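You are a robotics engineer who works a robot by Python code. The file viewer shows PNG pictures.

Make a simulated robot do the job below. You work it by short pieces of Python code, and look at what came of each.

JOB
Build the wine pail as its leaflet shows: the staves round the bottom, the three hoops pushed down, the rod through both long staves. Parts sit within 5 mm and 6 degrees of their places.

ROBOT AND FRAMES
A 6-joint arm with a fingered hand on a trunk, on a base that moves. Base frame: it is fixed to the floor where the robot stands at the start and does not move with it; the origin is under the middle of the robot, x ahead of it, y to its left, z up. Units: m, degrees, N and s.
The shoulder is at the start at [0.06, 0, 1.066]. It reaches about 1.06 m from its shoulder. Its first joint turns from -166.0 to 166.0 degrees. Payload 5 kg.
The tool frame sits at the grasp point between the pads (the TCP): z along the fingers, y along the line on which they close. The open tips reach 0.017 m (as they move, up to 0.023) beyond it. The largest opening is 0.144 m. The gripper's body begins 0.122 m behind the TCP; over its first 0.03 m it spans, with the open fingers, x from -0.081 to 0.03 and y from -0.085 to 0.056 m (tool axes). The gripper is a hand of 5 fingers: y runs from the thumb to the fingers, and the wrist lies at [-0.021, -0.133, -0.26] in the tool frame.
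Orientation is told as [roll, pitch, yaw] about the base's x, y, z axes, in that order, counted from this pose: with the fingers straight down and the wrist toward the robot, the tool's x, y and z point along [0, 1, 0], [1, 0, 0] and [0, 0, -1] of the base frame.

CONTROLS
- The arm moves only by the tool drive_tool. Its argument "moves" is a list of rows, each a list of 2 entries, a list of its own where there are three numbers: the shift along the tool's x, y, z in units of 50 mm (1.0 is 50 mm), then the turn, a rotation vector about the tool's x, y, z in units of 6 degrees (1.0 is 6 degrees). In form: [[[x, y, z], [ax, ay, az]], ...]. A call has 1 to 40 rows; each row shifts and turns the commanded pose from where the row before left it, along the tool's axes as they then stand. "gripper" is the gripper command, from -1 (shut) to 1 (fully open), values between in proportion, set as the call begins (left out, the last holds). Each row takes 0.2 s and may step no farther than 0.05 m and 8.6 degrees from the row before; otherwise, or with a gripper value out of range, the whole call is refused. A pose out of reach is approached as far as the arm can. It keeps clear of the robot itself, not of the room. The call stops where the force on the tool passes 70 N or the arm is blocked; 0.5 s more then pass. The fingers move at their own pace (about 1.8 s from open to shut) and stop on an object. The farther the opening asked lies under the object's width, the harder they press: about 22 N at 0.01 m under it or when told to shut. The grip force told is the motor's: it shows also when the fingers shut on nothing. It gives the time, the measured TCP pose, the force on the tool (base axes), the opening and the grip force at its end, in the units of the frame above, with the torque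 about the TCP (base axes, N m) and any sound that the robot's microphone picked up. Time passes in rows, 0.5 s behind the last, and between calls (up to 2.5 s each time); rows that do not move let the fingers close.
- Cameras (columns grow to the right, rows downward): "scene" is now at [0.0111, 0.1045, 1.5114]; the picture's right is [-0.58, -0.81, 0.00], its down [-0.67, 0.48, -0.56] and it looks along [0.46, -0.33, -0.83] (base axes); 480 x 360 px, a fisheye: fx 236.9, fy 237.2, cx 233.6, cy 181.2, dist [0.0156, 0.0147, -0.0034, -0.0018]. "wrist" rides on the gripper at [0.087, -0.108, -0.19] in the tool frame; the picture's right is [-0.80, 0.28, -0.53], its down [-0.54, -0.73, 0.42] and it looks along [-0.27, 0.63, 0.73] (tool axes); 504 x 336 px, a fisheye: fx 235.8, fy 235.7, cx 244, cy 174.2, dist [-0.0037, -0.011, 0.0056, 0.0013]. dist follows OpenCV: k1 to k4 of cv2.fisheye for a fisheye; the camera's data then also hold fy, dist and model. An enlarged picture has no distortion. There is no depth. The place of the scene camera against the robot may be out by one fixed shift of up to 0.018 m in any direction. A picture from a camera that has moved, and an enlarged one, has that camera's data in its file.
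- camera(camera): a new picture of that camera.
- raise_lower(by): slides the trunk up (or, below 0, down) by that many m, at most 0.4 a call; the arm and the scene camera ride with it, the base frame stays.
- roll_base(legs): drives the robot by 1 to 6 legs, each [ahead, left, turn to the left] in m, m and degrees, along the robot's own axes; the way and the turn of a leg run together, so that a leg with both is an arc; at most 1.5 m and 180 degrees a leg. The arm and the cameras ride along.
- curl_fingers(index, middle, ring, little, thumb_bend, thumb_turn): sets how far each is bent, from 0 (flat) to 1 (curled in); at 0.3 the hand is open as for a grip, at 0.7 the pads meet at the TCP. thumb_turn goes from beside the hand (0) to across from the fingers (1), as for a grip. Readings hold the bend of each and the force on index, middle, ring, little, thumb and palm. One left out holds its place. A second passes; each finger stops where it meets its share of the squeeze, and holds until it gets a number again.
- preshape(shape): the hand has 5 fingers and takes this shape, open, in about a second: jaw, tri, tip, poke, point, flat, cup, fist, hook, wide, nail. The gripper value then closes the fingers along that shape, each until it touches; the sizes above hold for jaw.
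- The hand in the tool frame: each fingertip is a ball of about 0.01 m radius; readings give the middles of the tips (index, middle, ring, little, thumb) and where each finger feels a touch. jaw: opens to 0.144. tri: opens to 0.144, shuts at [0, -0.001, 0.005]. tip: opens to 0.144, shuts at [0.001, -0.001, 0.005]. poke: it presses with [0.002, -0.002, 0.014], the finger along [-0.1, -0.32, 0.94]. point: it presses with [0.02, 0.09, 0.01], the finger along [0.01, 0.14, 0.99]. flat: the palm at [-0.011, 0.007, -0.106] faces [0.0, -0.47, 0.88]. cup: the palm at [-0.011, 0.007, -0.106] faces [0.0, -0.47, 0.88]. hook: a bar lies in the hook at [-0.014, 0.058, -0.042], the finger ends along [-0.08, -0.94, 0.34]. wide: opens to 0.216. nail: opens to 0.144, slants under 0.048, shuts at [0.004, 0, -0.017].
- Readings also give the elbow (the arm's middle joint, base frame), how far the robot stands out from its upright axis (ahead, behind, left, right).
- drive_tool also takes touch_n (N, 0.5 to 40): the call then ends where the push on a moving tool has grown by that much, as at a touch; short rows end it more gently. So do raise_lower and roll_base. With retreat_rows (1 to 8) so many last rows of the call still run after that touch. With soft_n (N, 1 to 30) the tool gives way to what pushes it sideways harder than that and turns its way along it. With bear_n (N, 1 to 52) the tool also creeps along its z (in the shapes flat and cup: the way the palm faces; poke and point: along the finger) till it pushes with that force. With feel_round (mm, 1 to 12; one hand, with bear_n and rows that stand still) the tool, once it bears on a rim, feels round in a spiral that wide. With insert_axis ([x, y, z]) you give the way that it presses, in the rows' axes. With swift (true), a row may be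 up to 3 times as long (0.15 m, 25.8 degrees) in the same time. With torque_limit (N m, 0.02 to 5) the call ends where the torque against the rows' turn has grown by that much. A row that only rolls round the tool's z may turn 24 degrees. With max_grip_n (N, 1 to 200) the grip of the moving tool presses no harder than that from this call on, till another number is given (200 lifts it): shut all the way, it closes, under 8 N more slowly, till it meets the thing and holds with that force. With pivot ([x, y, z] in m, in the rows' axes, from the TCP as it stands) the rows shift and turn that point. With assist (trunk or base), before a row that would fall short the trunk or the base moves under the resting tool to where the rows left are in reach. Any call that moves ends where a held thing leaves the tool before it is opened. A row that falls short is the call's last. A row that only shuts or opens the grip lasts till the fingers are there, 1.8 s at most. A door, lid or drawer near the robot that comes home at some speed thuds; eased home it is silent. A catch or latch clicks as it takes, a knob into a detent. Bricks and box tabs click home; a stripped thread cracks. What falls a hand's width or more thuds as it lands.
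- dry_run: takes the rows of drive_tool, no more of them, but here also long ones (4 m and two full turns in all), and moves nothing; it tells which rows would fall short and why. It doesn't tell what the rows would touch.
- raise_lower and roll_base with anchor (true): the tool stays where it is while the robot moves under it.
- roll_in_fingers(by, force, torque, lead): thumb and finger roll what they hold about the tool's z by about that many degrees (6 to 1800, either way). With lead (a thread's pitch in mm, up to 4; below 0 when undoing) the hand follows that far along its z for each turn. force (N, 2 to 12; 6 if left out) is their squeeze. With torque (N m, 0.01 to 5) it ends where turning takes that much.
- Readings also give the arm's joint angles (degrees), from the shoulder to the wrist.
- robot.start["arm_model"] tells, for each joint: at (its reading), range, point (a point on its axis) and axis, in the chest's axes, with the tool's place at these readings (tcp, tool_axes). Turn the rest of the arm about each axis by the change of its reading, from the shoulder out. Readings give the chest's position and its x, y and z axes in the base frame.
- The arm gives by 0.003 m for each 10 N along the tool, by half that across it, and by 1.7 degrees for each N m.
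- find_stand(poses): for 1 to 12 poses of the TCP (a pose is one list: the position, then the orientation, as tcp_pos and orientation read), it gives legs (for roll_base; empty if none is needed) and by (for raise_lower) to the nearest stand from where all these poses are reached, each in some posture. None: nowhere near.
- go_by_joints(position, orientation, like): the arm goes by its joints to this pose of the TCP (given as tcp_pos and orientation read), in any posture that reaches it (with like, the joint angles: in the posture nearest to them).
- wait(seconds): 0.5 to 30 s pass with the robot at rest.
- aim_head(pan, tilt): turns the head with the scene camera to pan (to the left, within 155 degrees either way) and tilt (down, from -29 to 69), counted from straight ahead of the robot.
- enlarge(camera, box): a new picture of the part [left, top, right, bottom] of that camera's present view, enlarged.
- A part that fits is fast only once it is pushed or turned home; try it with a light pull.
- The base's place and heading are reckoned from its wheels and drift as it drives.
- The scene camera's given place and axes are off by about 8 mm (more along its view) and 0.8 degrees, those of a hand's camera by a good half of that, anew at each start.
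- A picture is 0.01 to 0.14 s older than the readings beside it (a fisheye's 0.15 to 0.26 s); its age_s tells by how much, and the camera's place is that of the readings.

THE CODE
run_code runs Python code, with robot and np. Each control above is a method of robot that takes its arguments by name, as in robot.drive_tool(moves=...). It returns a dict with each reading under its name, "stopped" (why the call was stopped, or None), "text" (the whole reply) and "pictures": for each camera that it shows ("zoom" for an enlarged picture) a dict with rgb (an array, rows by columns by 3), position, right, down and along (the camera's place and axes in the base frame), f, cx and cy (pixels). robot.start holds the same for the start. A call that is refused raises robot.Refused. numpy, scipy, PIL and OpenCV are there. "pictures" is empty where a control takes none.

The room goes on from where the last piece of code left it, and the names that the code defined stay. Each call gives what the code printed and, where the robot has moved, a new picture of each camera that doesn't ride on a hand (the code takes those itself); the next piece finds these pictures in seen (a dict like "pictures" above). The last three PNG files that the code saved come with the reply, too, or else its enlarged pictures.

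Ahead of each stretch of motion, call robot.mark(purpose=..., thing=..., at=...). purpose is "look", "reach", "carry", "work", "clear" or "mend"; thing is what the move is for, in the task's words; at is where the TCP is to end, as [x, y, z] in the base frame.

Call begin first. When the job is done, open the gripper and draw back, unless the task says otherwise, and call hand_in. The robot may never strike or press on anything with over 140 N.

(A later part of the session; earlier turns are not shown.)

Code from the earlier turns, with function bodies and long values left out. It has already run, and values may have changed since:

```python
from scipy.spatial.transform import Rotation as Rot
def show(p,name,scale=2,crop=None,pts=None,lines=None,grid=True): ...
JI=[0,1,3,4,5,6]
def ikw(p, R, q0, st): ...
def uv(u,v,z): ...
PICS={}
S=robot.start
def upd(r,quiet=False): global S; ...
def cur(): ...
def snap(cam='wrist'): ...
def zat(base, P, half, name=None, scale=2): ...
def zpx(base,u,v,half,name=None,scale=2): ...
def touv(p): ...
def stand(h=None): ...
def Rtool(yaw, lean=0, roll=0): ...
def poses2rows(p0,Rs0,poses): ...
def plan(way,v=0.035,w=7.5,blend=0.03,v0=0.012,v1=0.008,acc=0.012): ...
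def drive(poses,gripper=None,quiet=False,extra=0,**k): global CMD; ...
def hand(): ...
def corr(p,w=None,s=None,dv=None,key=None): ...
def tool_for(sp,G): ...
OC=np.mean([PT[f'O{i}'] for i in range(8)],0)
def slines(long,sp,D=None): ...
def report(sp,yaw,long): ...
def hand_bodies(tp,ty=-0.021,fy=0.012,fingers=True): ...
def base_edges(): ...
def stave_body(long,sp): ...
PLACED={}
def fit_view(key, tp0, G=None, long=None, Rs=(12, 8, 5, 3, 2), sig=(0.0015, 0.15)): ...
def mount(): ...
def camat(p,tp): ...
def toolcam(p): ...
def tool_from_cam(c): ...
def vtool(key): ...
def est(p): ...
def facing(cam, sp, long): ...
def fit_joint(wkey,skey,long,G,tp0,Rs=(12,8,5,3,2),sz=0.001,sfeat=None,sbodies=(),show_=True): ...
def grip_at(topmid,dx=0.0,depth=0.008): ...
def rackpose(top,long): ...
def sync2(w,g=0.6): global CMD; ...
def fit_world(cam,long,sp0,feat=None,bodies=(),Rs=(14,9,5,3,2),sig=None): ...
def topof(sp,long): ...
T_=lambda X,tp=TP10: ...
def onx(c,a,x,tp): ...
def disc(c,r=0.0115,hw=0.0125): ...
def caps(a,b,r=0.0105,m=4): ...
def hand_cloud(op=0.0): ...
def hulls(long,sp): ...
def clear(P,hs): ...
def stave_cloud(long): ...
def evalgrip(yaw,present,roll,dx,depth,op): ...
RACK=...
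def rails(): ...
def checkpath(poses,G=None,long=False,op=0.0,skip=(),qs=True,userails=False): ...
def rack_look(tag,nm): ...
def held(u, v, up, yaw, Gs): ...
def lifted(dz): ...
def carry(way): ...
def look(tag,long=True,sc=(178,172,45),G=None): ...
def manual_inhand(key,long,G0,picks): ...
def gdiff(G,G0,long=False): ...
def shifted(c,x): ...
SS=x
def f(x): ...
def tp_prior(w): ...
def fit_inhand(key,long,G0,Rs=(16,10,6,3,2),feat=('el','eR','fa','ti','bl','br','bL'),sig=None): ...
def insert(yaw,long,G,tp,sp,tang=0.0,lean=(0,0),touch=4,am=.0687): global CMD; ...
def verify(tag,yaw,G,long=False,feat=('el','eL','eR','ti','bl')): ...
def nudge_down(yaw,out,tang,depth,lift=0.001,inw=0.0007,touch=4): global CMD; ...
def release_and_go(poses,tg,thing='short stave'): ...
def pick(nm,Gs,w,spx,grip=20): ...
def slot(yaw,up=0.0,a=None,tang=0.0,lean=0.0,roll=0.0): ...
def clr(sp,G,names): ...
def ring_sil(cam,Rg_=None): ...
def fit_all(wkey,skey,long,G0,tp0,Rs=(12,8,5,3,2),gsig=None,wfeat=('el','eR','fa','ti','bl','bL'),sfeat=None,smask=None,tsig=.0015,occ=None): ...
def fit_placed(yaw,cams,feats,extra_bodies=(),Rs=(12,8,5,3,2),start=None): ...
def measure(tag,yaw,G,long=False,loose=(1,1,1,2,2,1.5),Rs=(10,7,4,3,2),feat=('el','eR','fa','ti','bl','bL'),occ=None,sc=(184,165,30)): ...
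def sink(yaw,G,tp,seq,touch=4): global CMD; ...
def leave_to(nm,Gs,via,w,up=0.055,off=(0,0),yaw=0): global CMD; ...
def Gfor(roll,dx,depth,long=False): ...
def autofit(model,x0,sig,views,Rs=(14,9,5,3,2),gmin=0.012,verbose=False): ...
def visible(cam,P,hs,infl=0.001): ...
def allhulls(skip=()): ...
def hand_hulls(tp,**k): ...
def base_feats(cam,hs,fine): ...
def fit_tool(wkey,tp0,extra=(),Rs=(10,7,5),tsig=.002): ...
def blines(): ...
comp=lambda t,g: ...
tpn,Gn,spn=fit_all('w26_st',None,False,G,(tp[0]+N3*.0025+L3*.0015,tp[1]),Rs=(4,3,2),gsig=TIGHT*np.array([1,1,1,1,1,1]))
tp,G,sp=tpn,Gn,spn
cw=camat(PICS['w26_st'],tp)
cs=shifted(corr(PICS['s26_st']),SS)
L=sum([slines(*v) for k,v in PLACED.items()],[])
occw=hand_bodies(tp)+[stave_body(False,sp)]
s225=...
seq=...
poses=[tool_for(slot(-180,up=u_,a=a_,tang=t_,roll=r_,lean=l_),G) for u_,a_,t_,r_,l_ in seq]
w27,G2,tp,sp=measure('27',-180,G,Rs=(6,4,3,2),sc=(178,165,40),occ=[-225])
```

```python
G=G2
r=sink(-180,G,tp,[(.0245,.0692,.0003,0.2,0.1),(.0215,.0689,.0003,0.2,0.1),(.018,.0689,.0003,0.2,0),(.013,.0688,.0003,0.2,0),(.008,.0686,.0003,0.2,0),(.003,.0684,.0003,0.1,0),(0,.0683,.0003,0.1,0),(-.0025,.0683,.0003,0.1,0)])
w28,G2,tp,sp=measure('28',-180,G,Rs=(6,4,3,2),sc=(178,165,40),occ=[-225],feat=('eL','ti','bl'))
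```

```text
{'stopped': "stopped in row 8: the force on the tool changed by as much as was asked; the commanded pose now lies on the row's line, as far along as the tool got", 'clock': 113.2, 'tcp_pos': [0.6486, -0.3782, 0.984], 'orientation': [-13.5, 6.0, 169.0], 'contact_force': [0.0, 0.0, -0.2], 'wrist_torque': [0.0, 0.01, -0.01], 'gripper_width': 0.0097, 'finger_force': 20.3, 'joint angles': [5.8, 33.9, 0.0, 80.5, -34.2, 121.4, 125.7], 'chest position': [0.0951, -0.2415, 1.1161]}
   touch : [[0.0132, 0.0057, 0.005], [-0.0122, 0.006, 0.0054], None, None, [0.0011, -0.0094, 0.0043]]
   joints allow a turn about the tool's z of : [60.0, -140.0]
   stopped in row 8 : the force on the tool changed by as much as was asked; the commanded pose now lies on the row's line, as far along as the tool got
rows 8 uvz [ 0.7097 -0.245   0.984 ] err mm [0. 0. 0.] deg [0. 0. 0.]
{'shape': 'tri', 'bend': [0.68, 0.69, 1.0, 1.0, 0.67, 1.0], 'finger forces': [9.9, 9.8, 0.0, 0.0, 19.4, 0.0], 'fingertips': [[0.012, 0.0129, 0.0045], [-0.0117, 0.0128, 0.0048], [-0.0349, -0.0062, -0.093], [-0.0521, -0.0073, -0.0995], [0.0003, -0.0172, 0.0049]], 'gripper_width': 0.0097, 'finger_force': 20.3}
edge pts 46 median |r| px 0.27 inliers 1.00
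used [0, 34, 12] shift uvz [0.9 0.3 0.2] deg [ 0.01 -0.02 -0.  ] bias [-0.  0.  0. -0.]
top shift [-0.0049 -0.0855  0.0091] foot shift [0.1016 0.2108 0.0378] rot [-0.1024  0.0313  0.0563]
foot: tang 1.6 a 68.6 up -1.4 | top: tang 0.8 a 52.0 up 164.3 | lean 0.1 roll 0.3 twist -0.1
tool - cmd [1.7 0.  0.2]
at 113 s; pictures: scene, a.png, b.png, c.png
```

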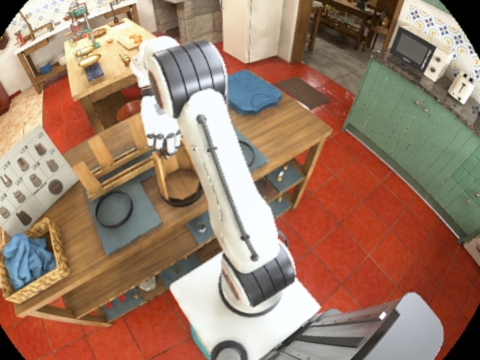

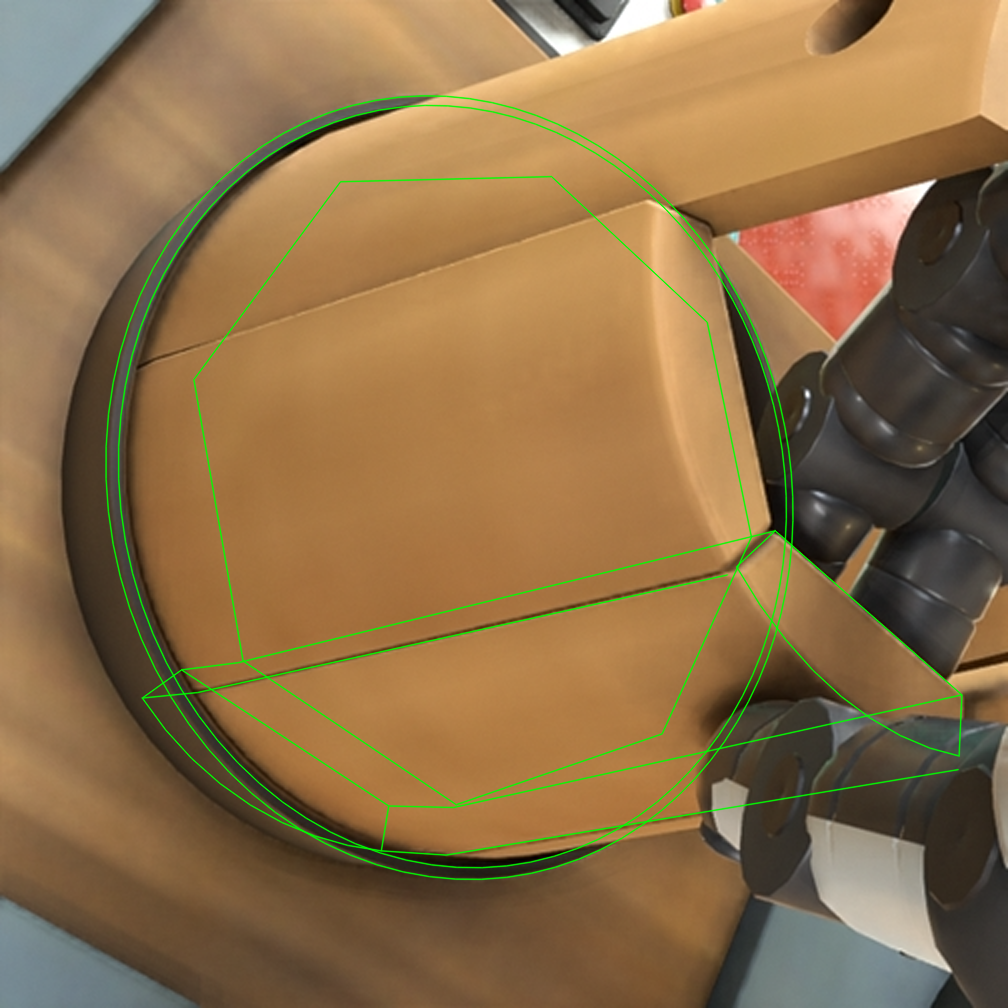

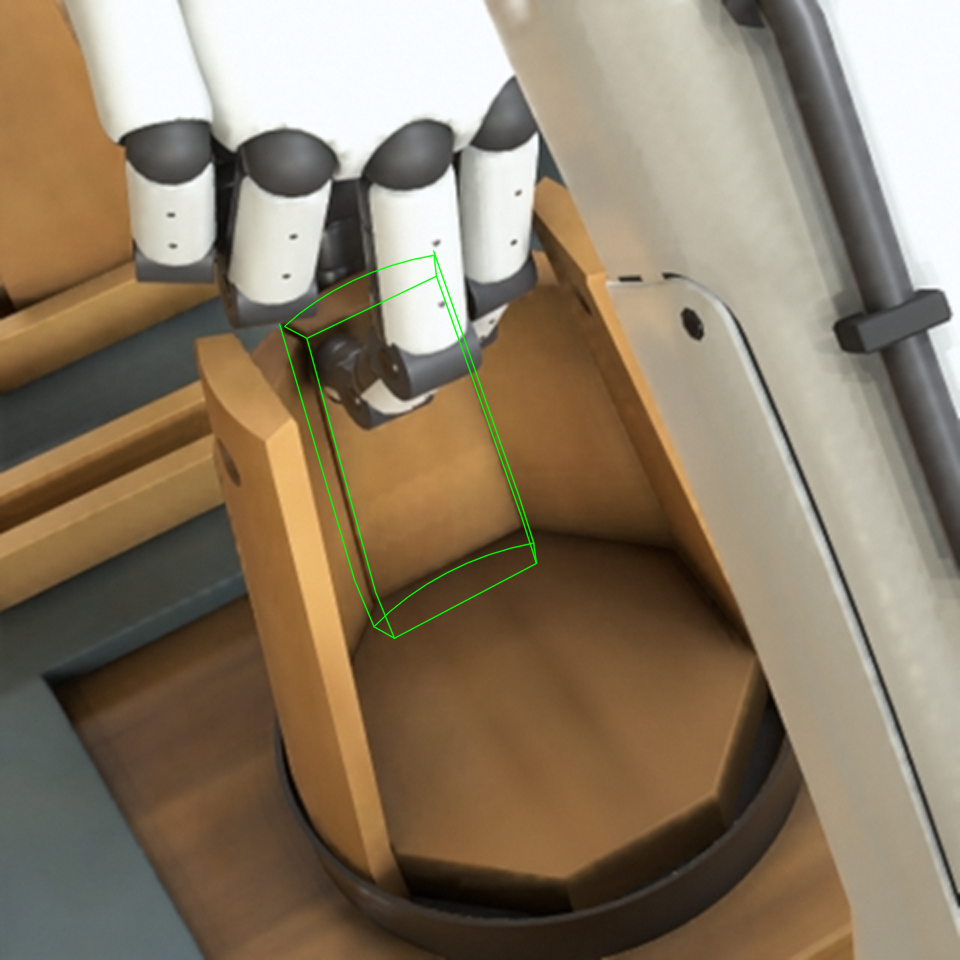

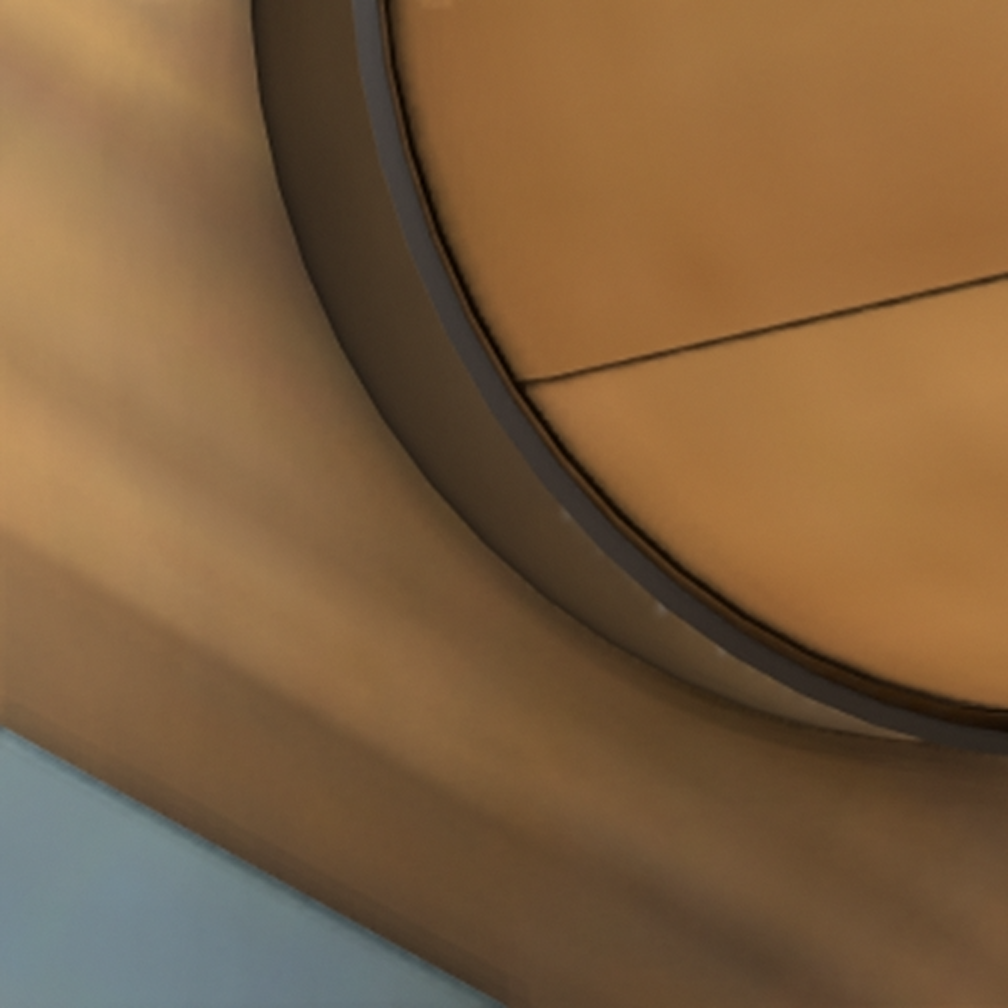

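```python
PLACED[-180]=(False,slot(-180,tang=0.0008,a=0.0683,lean=0.0))
print(JI); print(robot.start['arm_model'])
GA=Gfor(28,.005,.013);GB=Gfor(6,-.003,.013);GM=Gfor(13,0,.008)
q0=np.array(S['joint angles'])
for h in (1.116,1.08,1.066,1.04):
    st=stand(h);print('chest',h)
    for nm,yaw,Gs in [('F1',45,GA),('B2',-45,GB),('B4',0,GM)]:
        t=tool_for(rackpose(RACK[nm],False),Gs);q,e=ikw(*t,np.array([5,40,0,80,0,60,0.]),st);print(' ',nm,'rack',q[JI].round(),round(e*1000,1),end=' | ')
        for up in (0,.04,.08):
            t=tool_for(slot(yaw,up=up,a=.068+(.03 if up>.05 else 0)),Gs);q,e=ikw(*t,q,st);print(q[JI].round(),round(e*1000,1),end=' ')
        print()
```

```text
[0, 1, 3, 4, 5, 6]
{'at': [55.94, -18.72, 0.0, 122.79, 16.84, 68.82, -89.21], 'range': [[-164.0, 164.0], [-84.0, 118.0], [0.0, 0.0], [2.0, 147.0], [-164.0, 164.0], [-164.0, 164.0], [-172.0, 172.0]], 'point': [[0.0599, 0.0001, -0.1714], [0.0599, 0.0001, 0.0002], [0.0408, 0.0283, 0.1007], [0.0171, 0.0635, 0.3478], [0.0937, -0.0499, 0.3539], [0.2453, -0.2741, 0.2861], [0.2874, -0.2741, 0.2302]], 'axis': [[0.0001, -0.0001, -1.0], [0.8284, 0.5601, 0.0], [0.0, 0.0, 0.0], [0.8284, 0.5601, 0.0], [0.5433, -0.8036, -0.243], [0.9925, 0.0118, 0.1218], [0.6019, -0.0001, -0.7986]], 'slides': [False, False, False, False, False, False, False], 'tcp': [0.3787, -0.2528, 0.0259], 'tool_axes': [[0.0, 1.0, 0.0], [1.0, 0.0, 0.0001], [0.0001, 0.0, -1.0]]}
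chest 1.116
  F1 rack [-36.  42.  69. -63.  74.  22.] 0.0 | [  13.  -18.  147.   40.   23. -115.] 2.5 [  13.  -23.  145.   28.   29. -105.] 0.0 [  19.  -29.  143.   22.   40. -107.] 0.0 
  B2 rack [-17.  42.  67. -32.  53.  11.] 0.0 | [-15.  -6. 133. -54.  56.  68.] 0.0 [-15.  -9. 130. -53.  62.  61.] 0.0 [-19. -15. 129. -54.  72.  57.] 0.0 
  B4 rack [ -5.  36.  75. -32.  47.  -1.] 0.0 | [ -3. -16. 142. -35.  30.  11.] 0.0 [ -3. -20. 139. -32.  38.   3.] 0.0 [ -3. -28. 139. -30.  47.  -4.] 0.0 
chest 1.08
  F1 rack [-36.  41.  66. -63.  78.  18.] 0.0 | [  13.  -22.  145.   29.   28. -105.] 0.0 [ 13. -26. 141.  20.  35. -99.] 0.0 [  19.  -31.  139.   16.   46. -104.] 0.0 
  B2 rack [-17.  40.  64. -33.  58.   7.] 0.0 | [-15.  -9. 131. -53.  62.  62.] 0.0 [-15. -12. 127. -53.  68.  55.] 0.0 [-19. -16. 125. -54.  77.  52.] 0.0 
  B4 rack [ -5.  35.  72. -32.  52.  -4.] 0.0 | [ -3. -20. 139. -32.  37.   4.] 0.0 [ -3. -22. 136. -30.  44.  -2.] 0.0 [ -3. -30. 135. -31.  53.  -8.] 0.0 
chest 1.066
  F1 rack [-36.  40.  65. -63.  79.  16.] 0.0 | [  13.  -24.  144.   25.   31. -103.] 0.0 [ 13. -27. 140.  17.  38. -98.] 0.0 [  19.  -31.  137.   14.   48. -103.] 0.0 
  B2 rack [-17.  40.  62. -33.  60.   6.] 0.0 | [-15. -10. 129. -53.  64.  59.] 0.0 [-15. -13. 126. -53.  70.  53.] 0.0 [-19. -17. 124. -54.  79.  50.] 0.0 
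  B4 rack [ -5.  34.  71. -32.  54.  -5.] 0.0 | [ -3. -21. 138. -31.  40.   1.] 0.0 [ -3. -23. 134. -30.  47.  -4.] 0.0 [ -3. -30. 133. -31.  56. -10.] 0.0 
chest 1.04
  F1 rack [-36.  39.  63. -64.  82.  13.] 0.0 | [ 13. -26. 141.  20.  35. -99.] 0.0 [ 13. -28. 137.  13.  42. -96.] 0.0 [  19.  -32.  134.   11.   52. -102.] 0.0 
  B2 rack [-17.  39.  60. -33.  64.   4.] 0.0 | [-15. -12. 127. -53.  68.  55.] 0.0 [-15. -14. 123. -53.  74.  49.] 0.0 [-19. -18. 121. -55.  84.  46.] 0.0 
  B4 rack [ -5.  34.  69. -32.  57.  -8.] 0.0 | [ -3. -22. 136. -30.  44.  -2.] 0.0 [ -2. -24. 131. -30.  51.  -7.] 0.0 [ -3. -31. 130. -31.  60. -12.] 0.0
at 113 s; pictures: none, as the robot has not moved
```

```python
CMD=[*est(w28)];p0,R0_=CMD
tg=tool_for(rackpose(RACK['F1'],False),GA);ax=Rtool(0,7)[:,2]
end=(tg[0]-ax*0.036+[0,0,0.06],tg[1])
print(touv(p0),touv(end[0]))
Rm=lambda y,ro:Rtool(y,7,ro)
way=[(p0+[0,0,0.012],R0_),(p0+[0,0,0.06],R0_),(uv(.745,-.20,1.085),Rm(-150,13)),(uv(.79,-.08,1.095),Rm(-75,18)),end]
poses=plan([tuple(CMD)]+way,blend=0.02,v0=0.007,acc=0.01,w=8)
checkpath(poses,op=0.014)
print(np.degrees(Rot.from_matrix(Rm(0,28).T@tg[1]).as_rotvec()),np.degrees(Rot.from_matrix(Rm(-180,13).T@R0_).as_rotvec()))
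```

```text
[ 0.7114 -0.2455  0.984 ] [0.8476 0.0654 1.0829]
28 rows; clear mm {('hand', -90): (3.8, 1), ('hand', 90): (2.3, 1), ('hand', -135): (9.1, 1), ('hand', -225): (9.9, 0), ('hand', -180): (7.2, 1)}
q min [-36.  32.  54. -80.  85.  10.   0.] max [  6.  41.  80. -35. 153. 125.   0.] step [2. 1. 4. 7. 6. 9. 0.] min|j6| 85.0
[ 0. -0.  0.] [-1.0057 -0.5508  0.0502]
at 113 s; pictures: none, as the robot has not moved
```

```python
for op in (0.0,0.008,0.014):
  for off in [(0,0),(0,-0.003)]:
    out=[]
    for dz in (0,.01,.02,.03,.04,.05,.06):
        d=(Rtool(-180)[:,0]*off[0]+Rtool(-180)[:,1]*off[1])*min(1,dz/.02)
        t=(p0+d+[0,0,dz],R0_);Hc=hand_cloud(op)
        out.append([min((round(float(clear(t[0]+P@t[1].T,hulls(*PLACED[k])))*1000,1),n) for n,P in Hc.items()) for k in (-90,90)])
    print(op,off,out)
```

```text
0.0 (0, 0) [[(5.6, 'ring'), (3.3, 'idx')], [(4.4, 'ring'), (2.4, 'idx')], [(7.9, 'ring'), (3.4, 'idx')], [(15.0, 'ring'), (6.0, 'idx')], [(21.2, 'mid'), (7.8, 'idx')], [(20.0, 'mid'), (10.7, 'idx')], [(18.7, 'mid'), (11.4, 'idx')]]
0.0 (0, -0.003) [[(5.6, 'ring'), (3.3, 'idx')], [(4.3, 'ring'), (2.4, 'idx')], [(8.7, 'ring'), (3.4, 'idx')], [(15.7, 'ring'), (6.0, 'idx')], [(21.2, 'mid'), (7.8, 'idx')], [(20.0, 'mid'), (11.5, 'idx')], [(18.7, 'mid'), (11.4, 'idx')]]
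0.008 (0, 0) [[(5.7, 'ring'), (3.3, 'idx')], [(4.4, 'ring'), (2.4, 'idx')], [(7.5, 'ring'), (3.2, 'idx')], [(14.7, 'ring'), (6.0, 'idx')], [(21.4, 'mid'), (7.4, 'idx')], [(20.1, 'mid'), (10.1, 'idx')], [(18.9, 'mid'), (11.5, 'idx')]]
0.008 (0, -0.003) [[(5.7, 'ring'), (3.3, 'idx')], [(4.4, 'ring'), (2.4, 'idx')], [(8.4, 'ring'), (3.2, 'idx')], [(14.7, 'ring'), (6.0, 'idx')], [(21.3, 'mid'), (7.4, 'idx')], [(20.1, 'mid'), (10.1, 'idx')], [(18.9, 'mid'), (11.5, 'idx')]]
0.014 (0, 0) [[(5.4, 'ring'), (3.3, 'idx')], [(4.2, 'ring'), (2.5, 'idx')], [(7.4, 'ring'), (3.2, 'idx')], [(14.6, 'ring'), (5.8, 'idx')], [(21.5, 'mid'), (7.1, 'idx')], [(20.2, 'mid'), (9.5, 'idx')], [(19.0, 'mid'), (11.6, 'idx')]]
0.014 (0, -0.003) [[(5.4, 'ring'), (3.3, 'idx')], [(4.4, 'ring'), (2.5, 'idx')], [(7.4, 'ring'), (3.2, 'idx')], [(14.6, 'ring'), (6.1, 'idx')], [(21.5, 'mid'), (7.1, 'idx')], [(20.2, 'mid'), (9.5, 'idx')], [(19.0, 'mid'), (11.6, 'idx')]]
at 113 s; pictures: none, as the robot has not moved
```

```python
release_and_go(poses,tg)
s_=snap('scene');PICS['s29']=s_;PICS['s29_p']=zpx(s_,178,168,48,'b.png')
z0=S['chest position'][2]
r=upd(robot.raise_lower(by=-0.06));print(z0,S['chest position'])
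CMD=[CMD[0]+[0,0,-0.06],CMD[1]];print(touv(cur()[0]),touv(CMD[0]))
w,spx=rack_look('30','F1')
```

```text
[-0.1, 0.3, -0.3] [0.1, 0.0, 0.0, 0.0, 0.0, 0.0] 0.0381
{'stopped': None, 'clock': 122.2, 'tcp_pos': [0.8431, -0.1002, 1.0858], 'orientation': [-27.7, 7.4, -11.6], 'contact_force': [0.2, -0.3, 0.6], 'wrist_torque': [0.02, 0.0, -0.04], 'gripper_width': 0.0381, 'finger_force': 0.0, 'joint angles': [-35.5, 39.8, 0.0, 58.7, -63.6, 85.3, 9.2], 'chest position': [0.0939, -0.2412, 1.1164]}
   joints allow a turn about the tool's z of : [50.0, -70.0]
rows 29 uvz [0.8465 0.0655 1.0858] err mm [-1.1     0.2864  2.8621] deg [ 0.3708  0.3333 -0.4376]
{'stopped': None, 'clock': 123.5, 'tcp_pos': [0.8439, -0.1004, 1.0252], 'orientation': [-27.7, 7.4, -11.6], 'contact_force': [-0.1, -0.3, 0.2], 'wrist_torque': [0.03, 0.0, -0.01], 'gripper_width': 0.0381, 'finger_force': 0.0, 'joint angles': [-35.5, 39.9, 0.0, 58.9, -63.5, 85.0, 9.5], 'chest position': [0.0948, -0.2408, 1.0589]}
1.1164 [0.0948, -0.2408, 1.0589]
[0.8473 0.0654 1.0252] [0.8476 0.0654 1.0229]
edge pts 76 median |r| px 0.29 inliers 0.93
F1 top [0.8506 0.0622 0.9994] was [0.8498 0.0604 0.9995] rot [ 1.06   -0.113  -0.1717]
at 123 s; pictures: scene, b.png, a.png
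```

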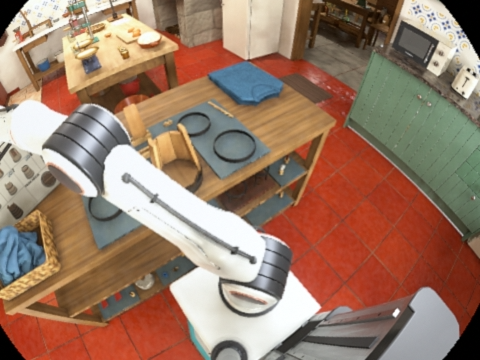

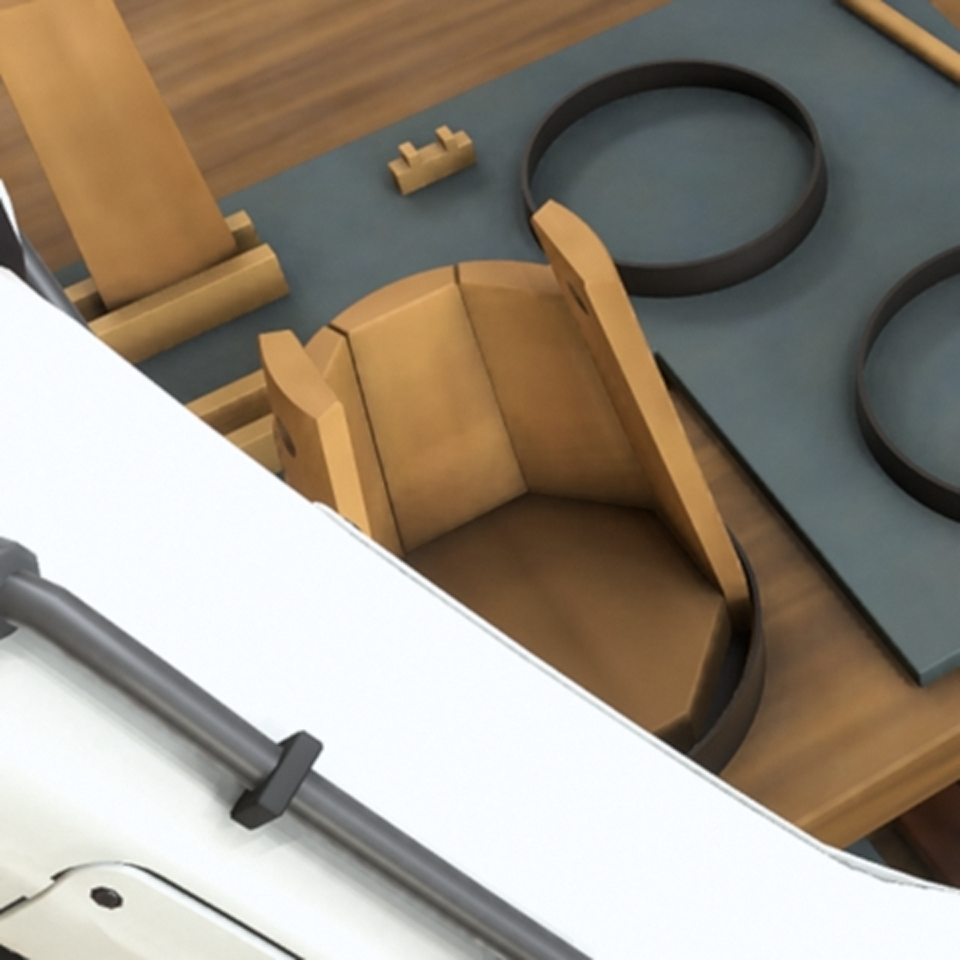

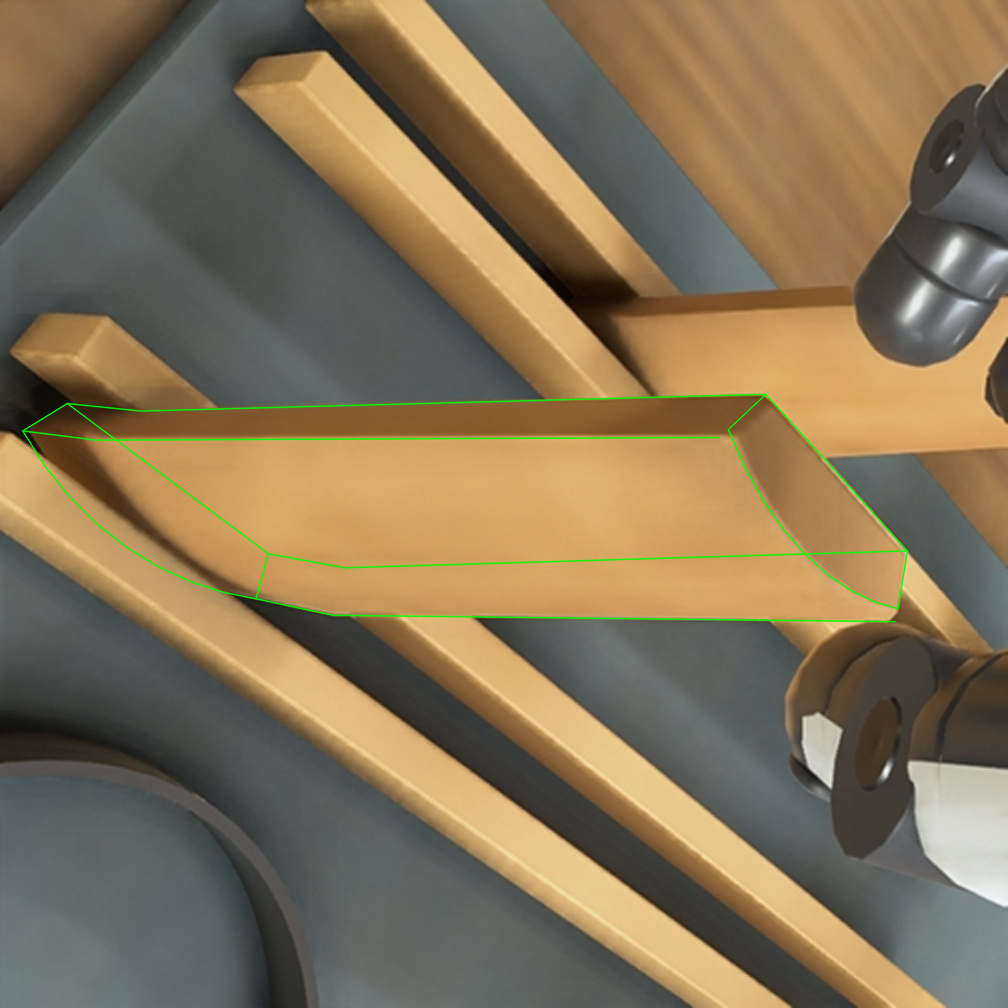

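```python
s_=snap('scene');PICS['s30']=s_
PICS['s30_h2']=zpx(s_,234,146,32);PICS['s30_h3']=zpx(s_,194,124,30);PICS['s30_rod']=zpx(s_,219,112,30,'b.png');PICS['s30_all']=zpx(s_,205,140,70,'c.png');PICS['s30_p']=zpx(s_,178,160,45)
pick('F1',GA,w,spx)
wg=snap();PICS['w31']=wg;PICS['w31_st']=zat(wg,cur()[0]+[0,0,-0.06],70)
G=fit_inhand('w31_st',False,GA,feat=('el','eR','ti','bl','br','eL'));gdiff(G,GA,False)
show(toolcam(PICS['w31_st']),'a.png',lines=slines(False,G))
```

```text
{'stopped': None, 'clock': 126.9, 'tcp_pos': [0.8392, -0.0985, 0.9886], 'orientation': [-28.0, 7.0, -11.2], 'contact_force': [-0.7, -1.0, -0.7], 'wrist_torque': [0.01, -0.05, -0.01], 'gripper_width': 0.0104, 'finger_force': 19.7, 'joint angles': [-36.0, 39.7, 0.0, 64.4, -63.4, 79.9, 15.2], 'chest position': [0.0949, -0.2407, 1.0589]}
   mean force : [0.08, 0.04, 0.38]
   touch : [[0.0124, 0.0073, 0.0053], [-0.0137, 0.0068, 0.0048], None, None, [-0.0001, -0.0088, 0.004]]
   joints allow a turn about the tool's z of : [50.0, -70.0]
rows 2 uvz [0.8423 0.0664 0.9886] err mm [-1.2497  0.3335  1.3938] deg [0. 0. 0.]
{'shape': 'tri', 'bend': [0.68, 0.68, 1.0, 1.0, 0.67, 1.0], 'finger forces': [9.2, 8.7, 0.0, 0.1, 17.8, 0.0], 'fingertips': [[0.0124, 0.0141, 0.0048], [-0.0129, 0.0145, 0.0048], [-0.0344, -0.0097, -0.0899], [-0.0517, -0.0096, -0.097], [0.0003, -0.0159, 0.004]], 'gripper_width': 0.0104, 'finger_force': 19.7}
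edge pts 82 median |r| px 0.31 inliers 1.00
top shift [0.6119 1.4117 0.7245] foot shift [-1.7481 -0.1223  0.5507] rot [ 0.5279 -0.8518  0.3506]
at 127 s; pictures: scene, b.png, c.png, a.png
```

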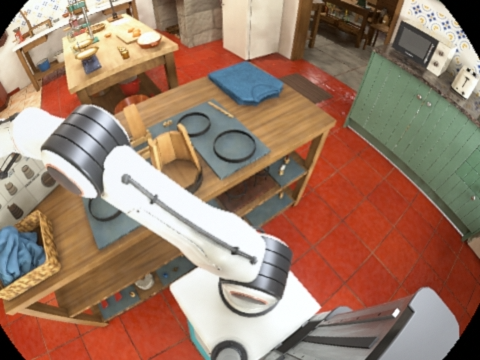

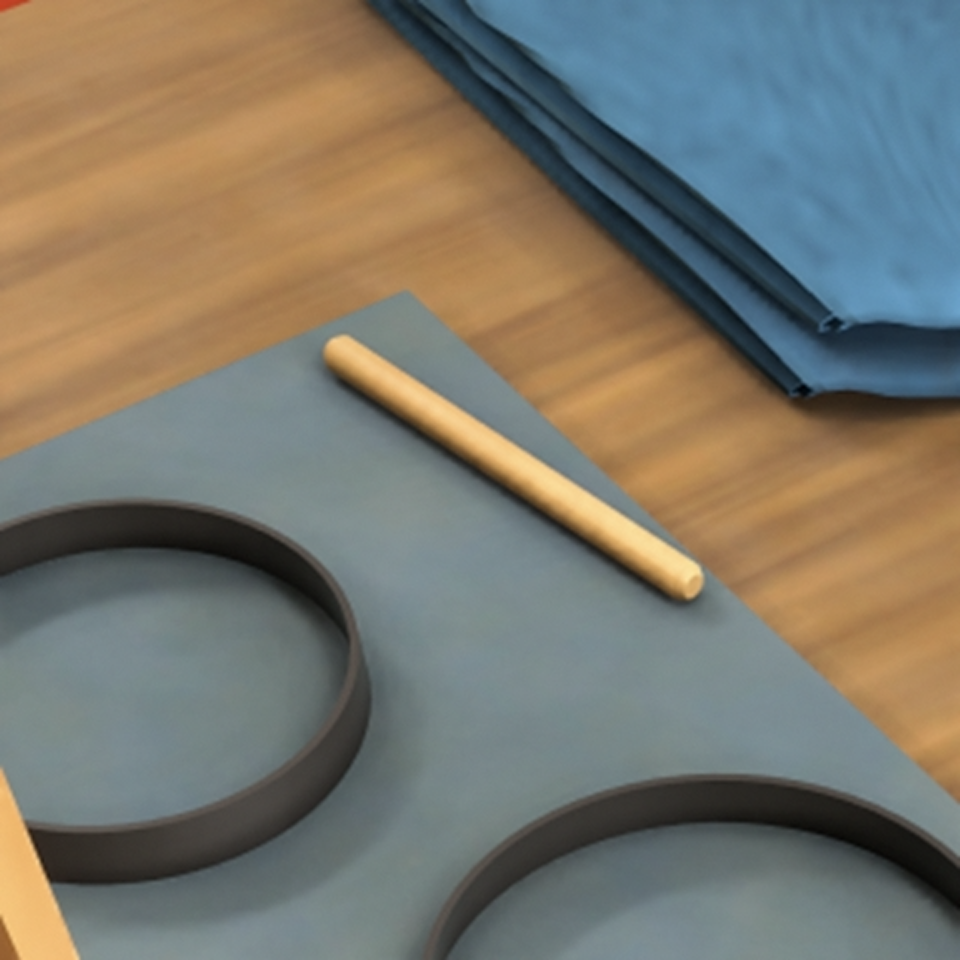

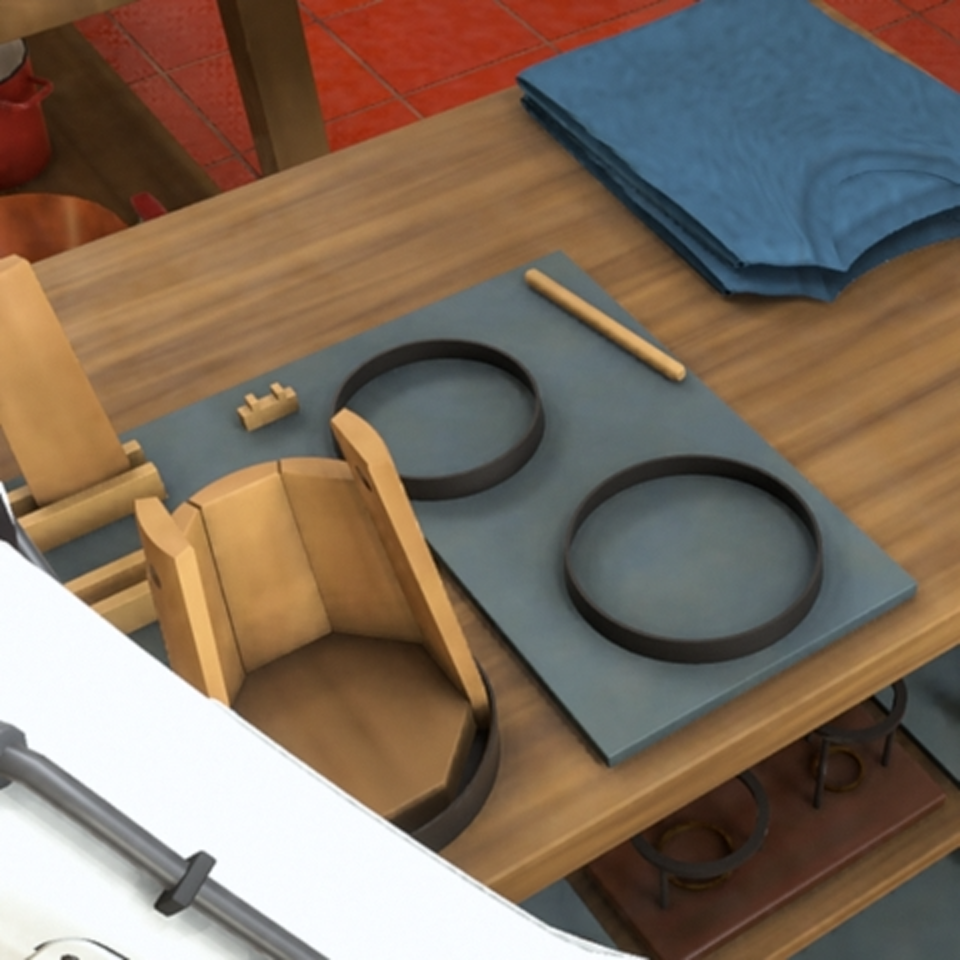

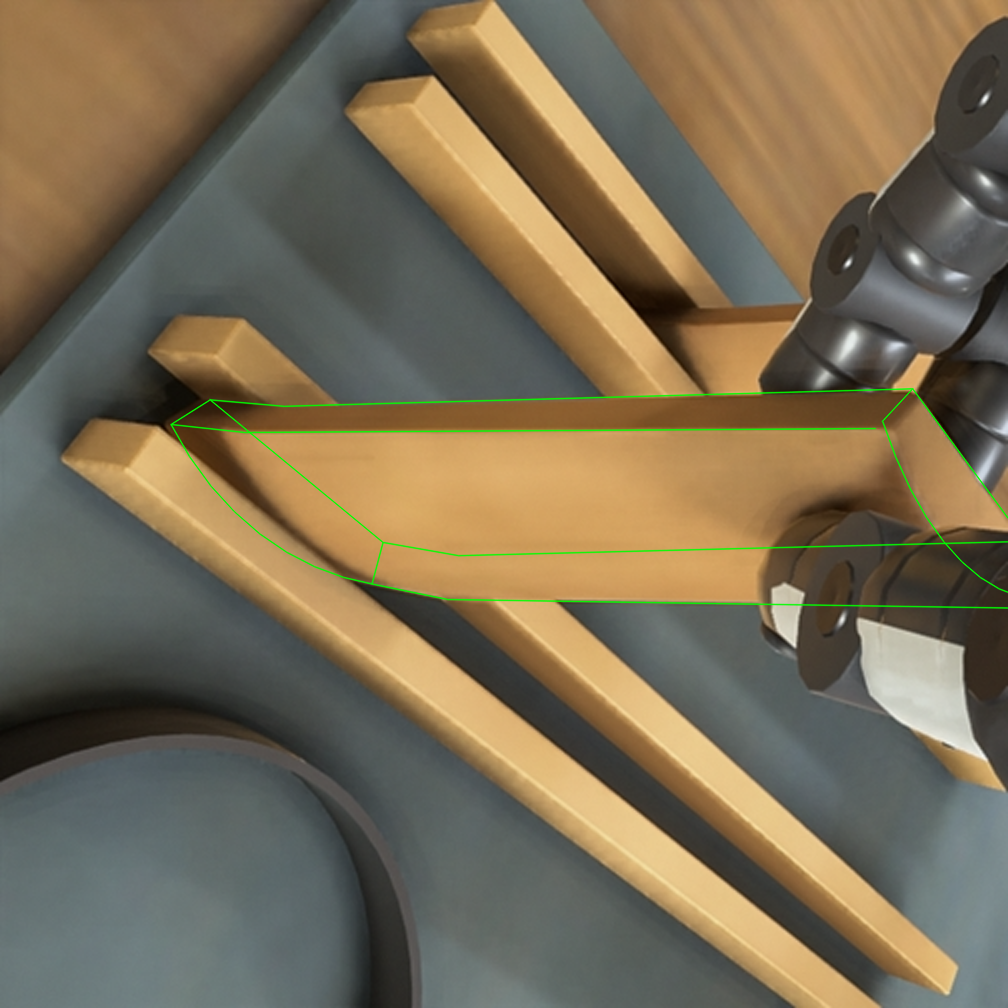

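```python
sync2(wg)
def H(u,v,up,yaw): return held(u,v,up,yaw,G)
way=[H(.74,.0,.055,0),H(.60,-.11,.055,8),H(.572,-.21,.052,22),tool_for(slot(45,up=.046,a=.080,tang=.024),G),tool_for(slot(45,up=.037,a=.0698,tang=.005),G),tool_for(slot(45,up=.0265,a=.0693,tang=.003),G)]
poses=carry(way)
checkpath(poses,G)
d=robot.dry_run(moves=poses2rows(CMD[0],CMD[1],poses));print(d['text'][:400])
for up in(.0265,.02,.01,0):
    print(up,clr(slot(45,up=up,a=.0688,tang=.001),G,[90]))
```

```text
24 rows; clear mm {('hand', -90): (9.8, 17), ('hand', 90): (2.9, 23), ('held', 90): (1.9, 23)}
q min [ -37.  -36.   61.  -64.   38. -101.    0.] max [ 15.  40. 143.  20.  85.  23.   0.] step [10.  6.  8. 20.  6. 29.  0.] min|j6| 38.0
would fall short: row 19, 20, 21 (row 19: the arm would meet the robot's body; short by 0.015 m and 4.0 degrees; another posture of the arm reaches the last pose; with assist the robot looks for a place from which the rows are in reach)
fingertips at the last pose, as now bent (base frame): [[0.544, -0.383, 0.995], [0.558, -0.4, 1.007], [0.533, -0.388, 1.103], [0.542, -0.397, 1.117], [0.526, -0.40
0.0265 {'idx': 20.5, 'mid': 0.6, 'ring': 13.9, 'held': -0.2}
0.02 {'idx': 20.5, 'mid': 1.6, 'ring': 9.7, 'held': -0.1}
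0.01 {'idx': 20.7, 'mid': 3.1, 'ring': 4.7, 'held': 0.0}
0 {'idx': 20.8, 'mid': 4.6, 'ring': 2.6, 'held': 0.2}
at 127 s; pictures: scene
```

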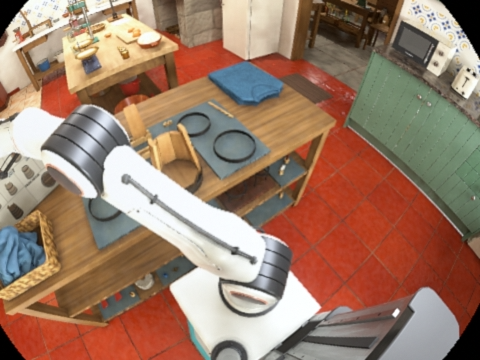

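```python
def tryway(way,G=None,lift=True,**k):
    poses=carry(way) if lift else plan([tuple(CMD)]+way,**k)
    checkpath(poses,G)
    d=robot.dry_run(moves=poses2rows(CMD[0],CMD[1],poses));print(d['text'].split('\n')[0][:200]);return poses
endw=[tool_for(slot(45,up=.034,a=.0698,tang=.006),G),tool_for(slot(45,up=.0265,a=.0693,tang=.004),G)]
for mid in ([H(.74,.0,.05,0),H(.61,-.11,.05,0),H(.58,-.17,.048,5),H(.588,-.235,.042,22),tool_for(slot(45,up=.038,a=.071,tang=.022),G)],
            [H(.74,.0,.05,0),H(.61,-.11,.05,5),H(.58,-.17,.045,15),H(.595,-.235,.04,33),tool_for(slot(45,up=.037,a=.068,tang=.022),G)]):
    poses=tryway(mid+endw,G)
    q=np.array(S['joint angles'])
    for i,t in enumerate(poses):
        q,e=ikw(*t,q,stand())
        if i>12:print(i,touv(t[0]),q[JI].round())
```

```text
24 rows; clear mm {('hand', -90): (4.3, 17), ('hand', 90): (3.8, 23), ('held', 90): (2.8, 23)}
q min [ -37.  -33.   61.  -64.   36. -101.    0.] max [ 15.  40. 143.  20.  85.  26.   0.] step [ 9.  6.  8. 18. 10. 26.  0.] min|j6| 36.0
every row is in reach
13 [ 0.6032 -0.1062  1.0305] [-36. -11. 124. -63.  70.  26.]
14 [ 0.5888 -0.1321  1.0297] [-33. -16. 129. -62.  67.  23.]
15 [ 0.5757 -0.1587  1.0288] [-30. -21. 134. -60.  63.  19.]
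16 [ 0.5741 -0.1878  1.0266] [-24. -26. 138. -54.  55.   9.]
17 [ 0.5772 -0.2173  1.024 ] [-15. -30. 141. -43.  45.  -7.]
18 [ 0.5804 -0.2392  1.022 ] [ -6. -32. 142. -27.  38. -29.]
19 [ 0.5837 -0.2516  1.0207] [  1. -33. 143.  -9.  36. -55.]
20 [ 0.5868 -0.2636  1.0194] [  8. -32. 142.   7.  37. -81.]
21 [ 0.5928 -0.2748  1.0173] [ 13. -30. 141.  16.  40. -97.]
22 [ 0.6014 -0.2823  1.0116] [  15.  -27.  140.   19.   39. -100.]
23 [ 0.6028 -0.2833  1.0071] [  15.  -27.  141.   20.   38. -101.]
23 rows; clear mm {('hand', -90): (3.0, 18), ('hand', 90): (3.8, 22), ('held', 90): (2.8, 22)}
q min [ -37.  -32.   61.  -64.   36. -101.    0.] max [ 15.  40. 142.  20.  85.  25.   0.] step [10.  6.  8. 21.  9. 30.  0.] min|j6| 36.0
every row is in reach
13 [ 0.6065 -0.1027  1.0305] [-35. -12. 125. -62.  66.  23.]
14 [ 0.5912 -0.1274  1.0288] [-33. -18. 131. -59.  62.  19.]
15 [ 0.5782 -0.1536  1.0267] [-29. -24. 136. -56.  57.  12.]
16 [ 0.5742 -0.1813  1.0246] [-22. -29. 140. -48.  49.   0.]
17 [ 0.5802 -0.2089  1.0225] [-12. -32. 142. -34.  40. -20.]
18 [ 0.5859 -0.2359  1.0205] [ -2. -32. 142. -13.  36. -49.]
19 [ 0.5892 -0.2568  1.0187] [  7. -31. 142.   6.  37. -79.]
20 [ 0.5944 -0.2733  1.0166] [ 13. -29. 141.  16.  40. -97.]
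21 [ 0.6015 -0.2823  1.0116] [  15.  -27.  140.   19.   39. -100.]
22 [ 0.6028 -0.2833  1.0071] [  15.  -27.  141.   20.   38. -101.]
at 127 s; pictures: scene
```

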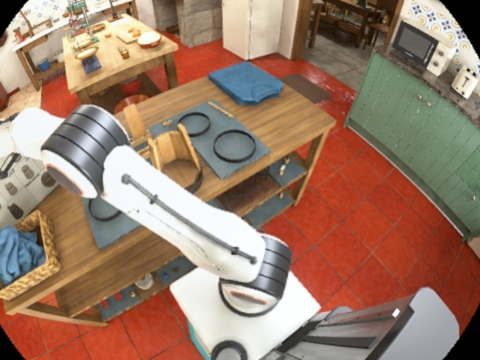

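```python
def TL(u,v,z,yaw,lean): return (uv(u,v,z),Rtool(yaw,lean)@G[1].T)
way=[TL(.75,.0,1.034,0,0),TL(.61,-.11,1.04,3,4),TL(.58,-.165,1.042,10,6),TL(.582,-.228,1.038,27,6),tool_for(slot(45,up=.044,a=.079,tang=.02,lean=3),G)]+endw
first=[lifted(z) for z in(0.005,0.016,0.030)]
poses=first+plan([first[-1],lifted(0.045)]+way,v=0.03,w=4,blend=0.012,v0=0.016,acc=0.006,v1=0.004)
checkpath(poses,G)
print(robot.dry_run(moves=poses2rows(CMD[0],CMD[1],poses))['text'].split('\n')[0][:200])
q=np.array(S['joint angles'])
for i,t in enumerate(poses):
    q,e=ikw(*t,q,stand())
    if i>12:print(i,touv(t[0]),q[JI].round(),touv(comp(t,G)[0]))
```

```text
28 rows; clear mm {('hand', -90): (4.3, 18), ('hand', 90): (3.8, 27), ('held', -90): (24.8, 15), ('held', 90): (2.8, 27)}
q min [ -36.  -30.   61.  -64.   38. -101.    0.] max [ 15.  40. 141.  20.  84.  21.   0.] step [ 4.  5.  8.  9.  4. 13.  0.] min|j6| 38.0
every row is in reach
13 [ 0.6111 -0.1107  1.04  ] [-33. -10. 121. -58.  70.  16.] [ 0.5923 -0.1163  0.8867]
14 [ 0.5958 -0.136   1.0409] [-30. -15. 125. -56.  67.  10.] [ 0.5749 -0.1429  0.888 ]
15 [ 0.5824 -0.1618  1.0418] [-26. -19. 129. -52.  64.   3.] [ 0.5596 -0.1703  0.8892]
16 [ 0.5804 -0.1787  1.0411] [-23. -22. 131. -49.  60.  -3.] [ 0.5578 -0.1889  0.8886]
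17 [ 0.5809 -0.1934  1.0402] [-19. -24. 133. -45.  56. -10.] [ 0.559  -0.2051  0.8877]
18 [ 0.5814 -0.208   1.0393] [-15. -26. 134. -40.  52. -19.] [ 0.5603 -0.2212  0.8868]
19 [ 0.5819 -0.2226  1.0383] [-11. -28. 135. -33.  49. -28.] [ 0.5618 -0.2372  0.8858]
20 [ 0.5832 -0.2343  1.036 ] [ -7. -29. 137. -26.  46. -39.] [ 0.5651 -0.2496  0.8833]
21 [ 0.585  -0.2442  1.0329] [ -3. -30. 138. -18.  43. -50.] [ 0.5694 -0.2596  0.88  ]
22 [ 0.5869 -0.2541  1.0298] [  2. -30. 138.  -9.  42. -63.] [ 0.5737 -0.2694  0.8767]
23 [ 0.5886 -0.2634  1.027 ] [  6. -30. 139.  -0.  41. -76.] [ 0.5777 -0.2785  0.8736]
24 [ 0.5907 -0.2711  1.0241] [ 10. -29. 139.   7.  42. -87.] [ 0.582  -0.2856  0.8705]
25 [ 0.597  -0.2786  1.0176] [ 13. -28. 140.  14.  40. -96.] [ 0.5919 -0.29    0.8636]
26 [ 0.6019 -0.2827  1.0109] [  15.  -27.  140.   19.   39. -101.] [ 0.5992 -0.2918  0.8566]
27 [ 0.6028 -0.2833  1.0071] [  15.  -27.  141.   20.   38. -101.] [ 0.6001 -0.2924  0.8528]
at 127 s; pictures: scene
```

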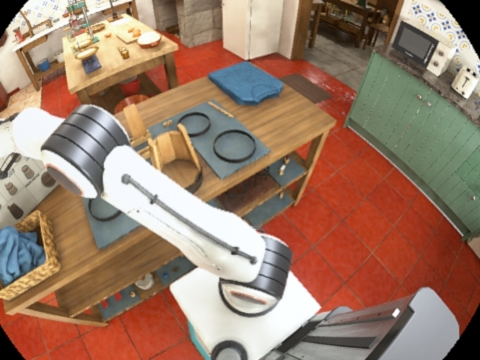

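```python
way=[TL(.75,.0,1.034,0,0),TL(.605,-.11,1.04,3,4),TL(.569,-.165,1.042,10,7),TL(.569,-.225,1.040,25,8),tool_for(slot(45,up=.044,a=.079,tang=.02,lean=3),G)]+endw
poses=first+plan([first[-1],lifted(0.045)]+way,v=0.03,w=4,blend=0.012,v0=0.016,acc=0.006,v1=0.004)
checkpath(poses,G)
print(robot.dry_run(moves=poses2rows(CMD[0],CMD[1],poses))['text'].split('\n')[0][:200])
print([round(float(touv(comp(t,G)[0])[2]),3) for t in poses[-6:]],[round(float(np.hypot(*(comp(t,G)[0]-OC)[:2])),4) for t in poses[-6:]])
```

```text
29 rows; clear mm {('hand', -90): (9.9, 24), ('hand', 90): (3.8, 28), ('held', 90): (2.8, 28)}
q min [ -36.  -30.   61.  -64.   38. -101.    0.] max [ 15.  40. 141.  20.  85.  21.   0.] step [ 4.  5.  8.  9.  4. 13.  0.] min|j6| 38.0
every row is in reach
[0.877, 0.873, 0.87, 0.863, 0.857, 0.853] [0.0874, 0.0839, 0.0808, 0.0741, 0.0697, 0.0694]
at 127 s; pictures: scene
```

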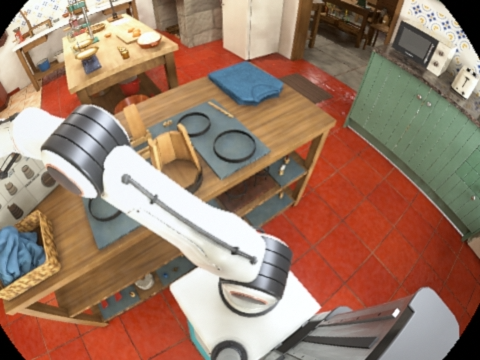

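```python
robot.mark(purpose='carry',thing='short stave',at=list(map(float,tool_for(slot(45),G)[0])))
r=drive(poses,extra=1);hand()
w32,G2,tp,sp=measure('32',45,G,sc=(180,162,42))
```

```text
{'stopped': None, 'clock': 134.0, 'tcp_pos': [0.5373, -0.3966, 1.005], 'orientation': [-27.4, 6.4, 34.2], 'contact_force': [-0.2, -0.2, -1.0], 'wrist_torque': [-0.02, -0.02, -0.02], 'gripper_width': 0.0105, 'finger_force': 20.3, 'joint angles': [14.6, -26.1, 0.0, 140.6, 20.5, 37.5, -101.4], 'chest position': [0.0937, -0.2416, 1.0591]}
   touch : [[0.0124, 0.0074, 0.0044], [-0.0131, 0.0067, 0.0047], None, None, [0.0005, -0.0084, 0.004]]
   joints allow a turn about the tool's z of : [10.0, -90.0]
rows 30 uvz [ 0.6041 -0.2847  1.005 ] err mm [ 0.9649 -1.6035 -2.0685] deg [-0.1718 -0.1994  0.2277]
{'shape': 'tri', 'bend': [0.68, 0.68, 1.0, 1.0, 0.67, 1.0], 'finger forces': [9.1, 8.7, 0.0, 0.0, 17.9, 0.0], 'fingertips': [[0.0124, 0.0141, 0.0048], [-0.0129, 0.0145, 0.0048], [-0.0365, -0.006, -0.0928], [-0.053, -0.0083, -0.0997], [0.0003, -0.0159, 0.004]], 'gripper_width': 0.0105, 'finger_force': 20.3}
edge pts 126 median |r| px 0.26 inliers 0.98
used [13, 32, 81] shift uvz [ 3.  -0.1  0.5] deg [-0.01 -0.09 -0.01] bias [ 0.08 -0.   -0.    0.  ]
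top shift [-0.3553 -0.1577 -0.0357] foot shift [ 2.3981 -0.9556 -0.1384] rot [ 0.273   0.9848 -0.3304]
foot: tang 2.6 a 67.7 up 26.1 | top: tang 0.6 a 51.1 up 191.8 | lean 0.1 roll 0.8 twist -0.4
tool - cmd [ 3.8 -0.7 -0.5]
at 134 s; pictures: scene, a.png, b.png, c.png
```

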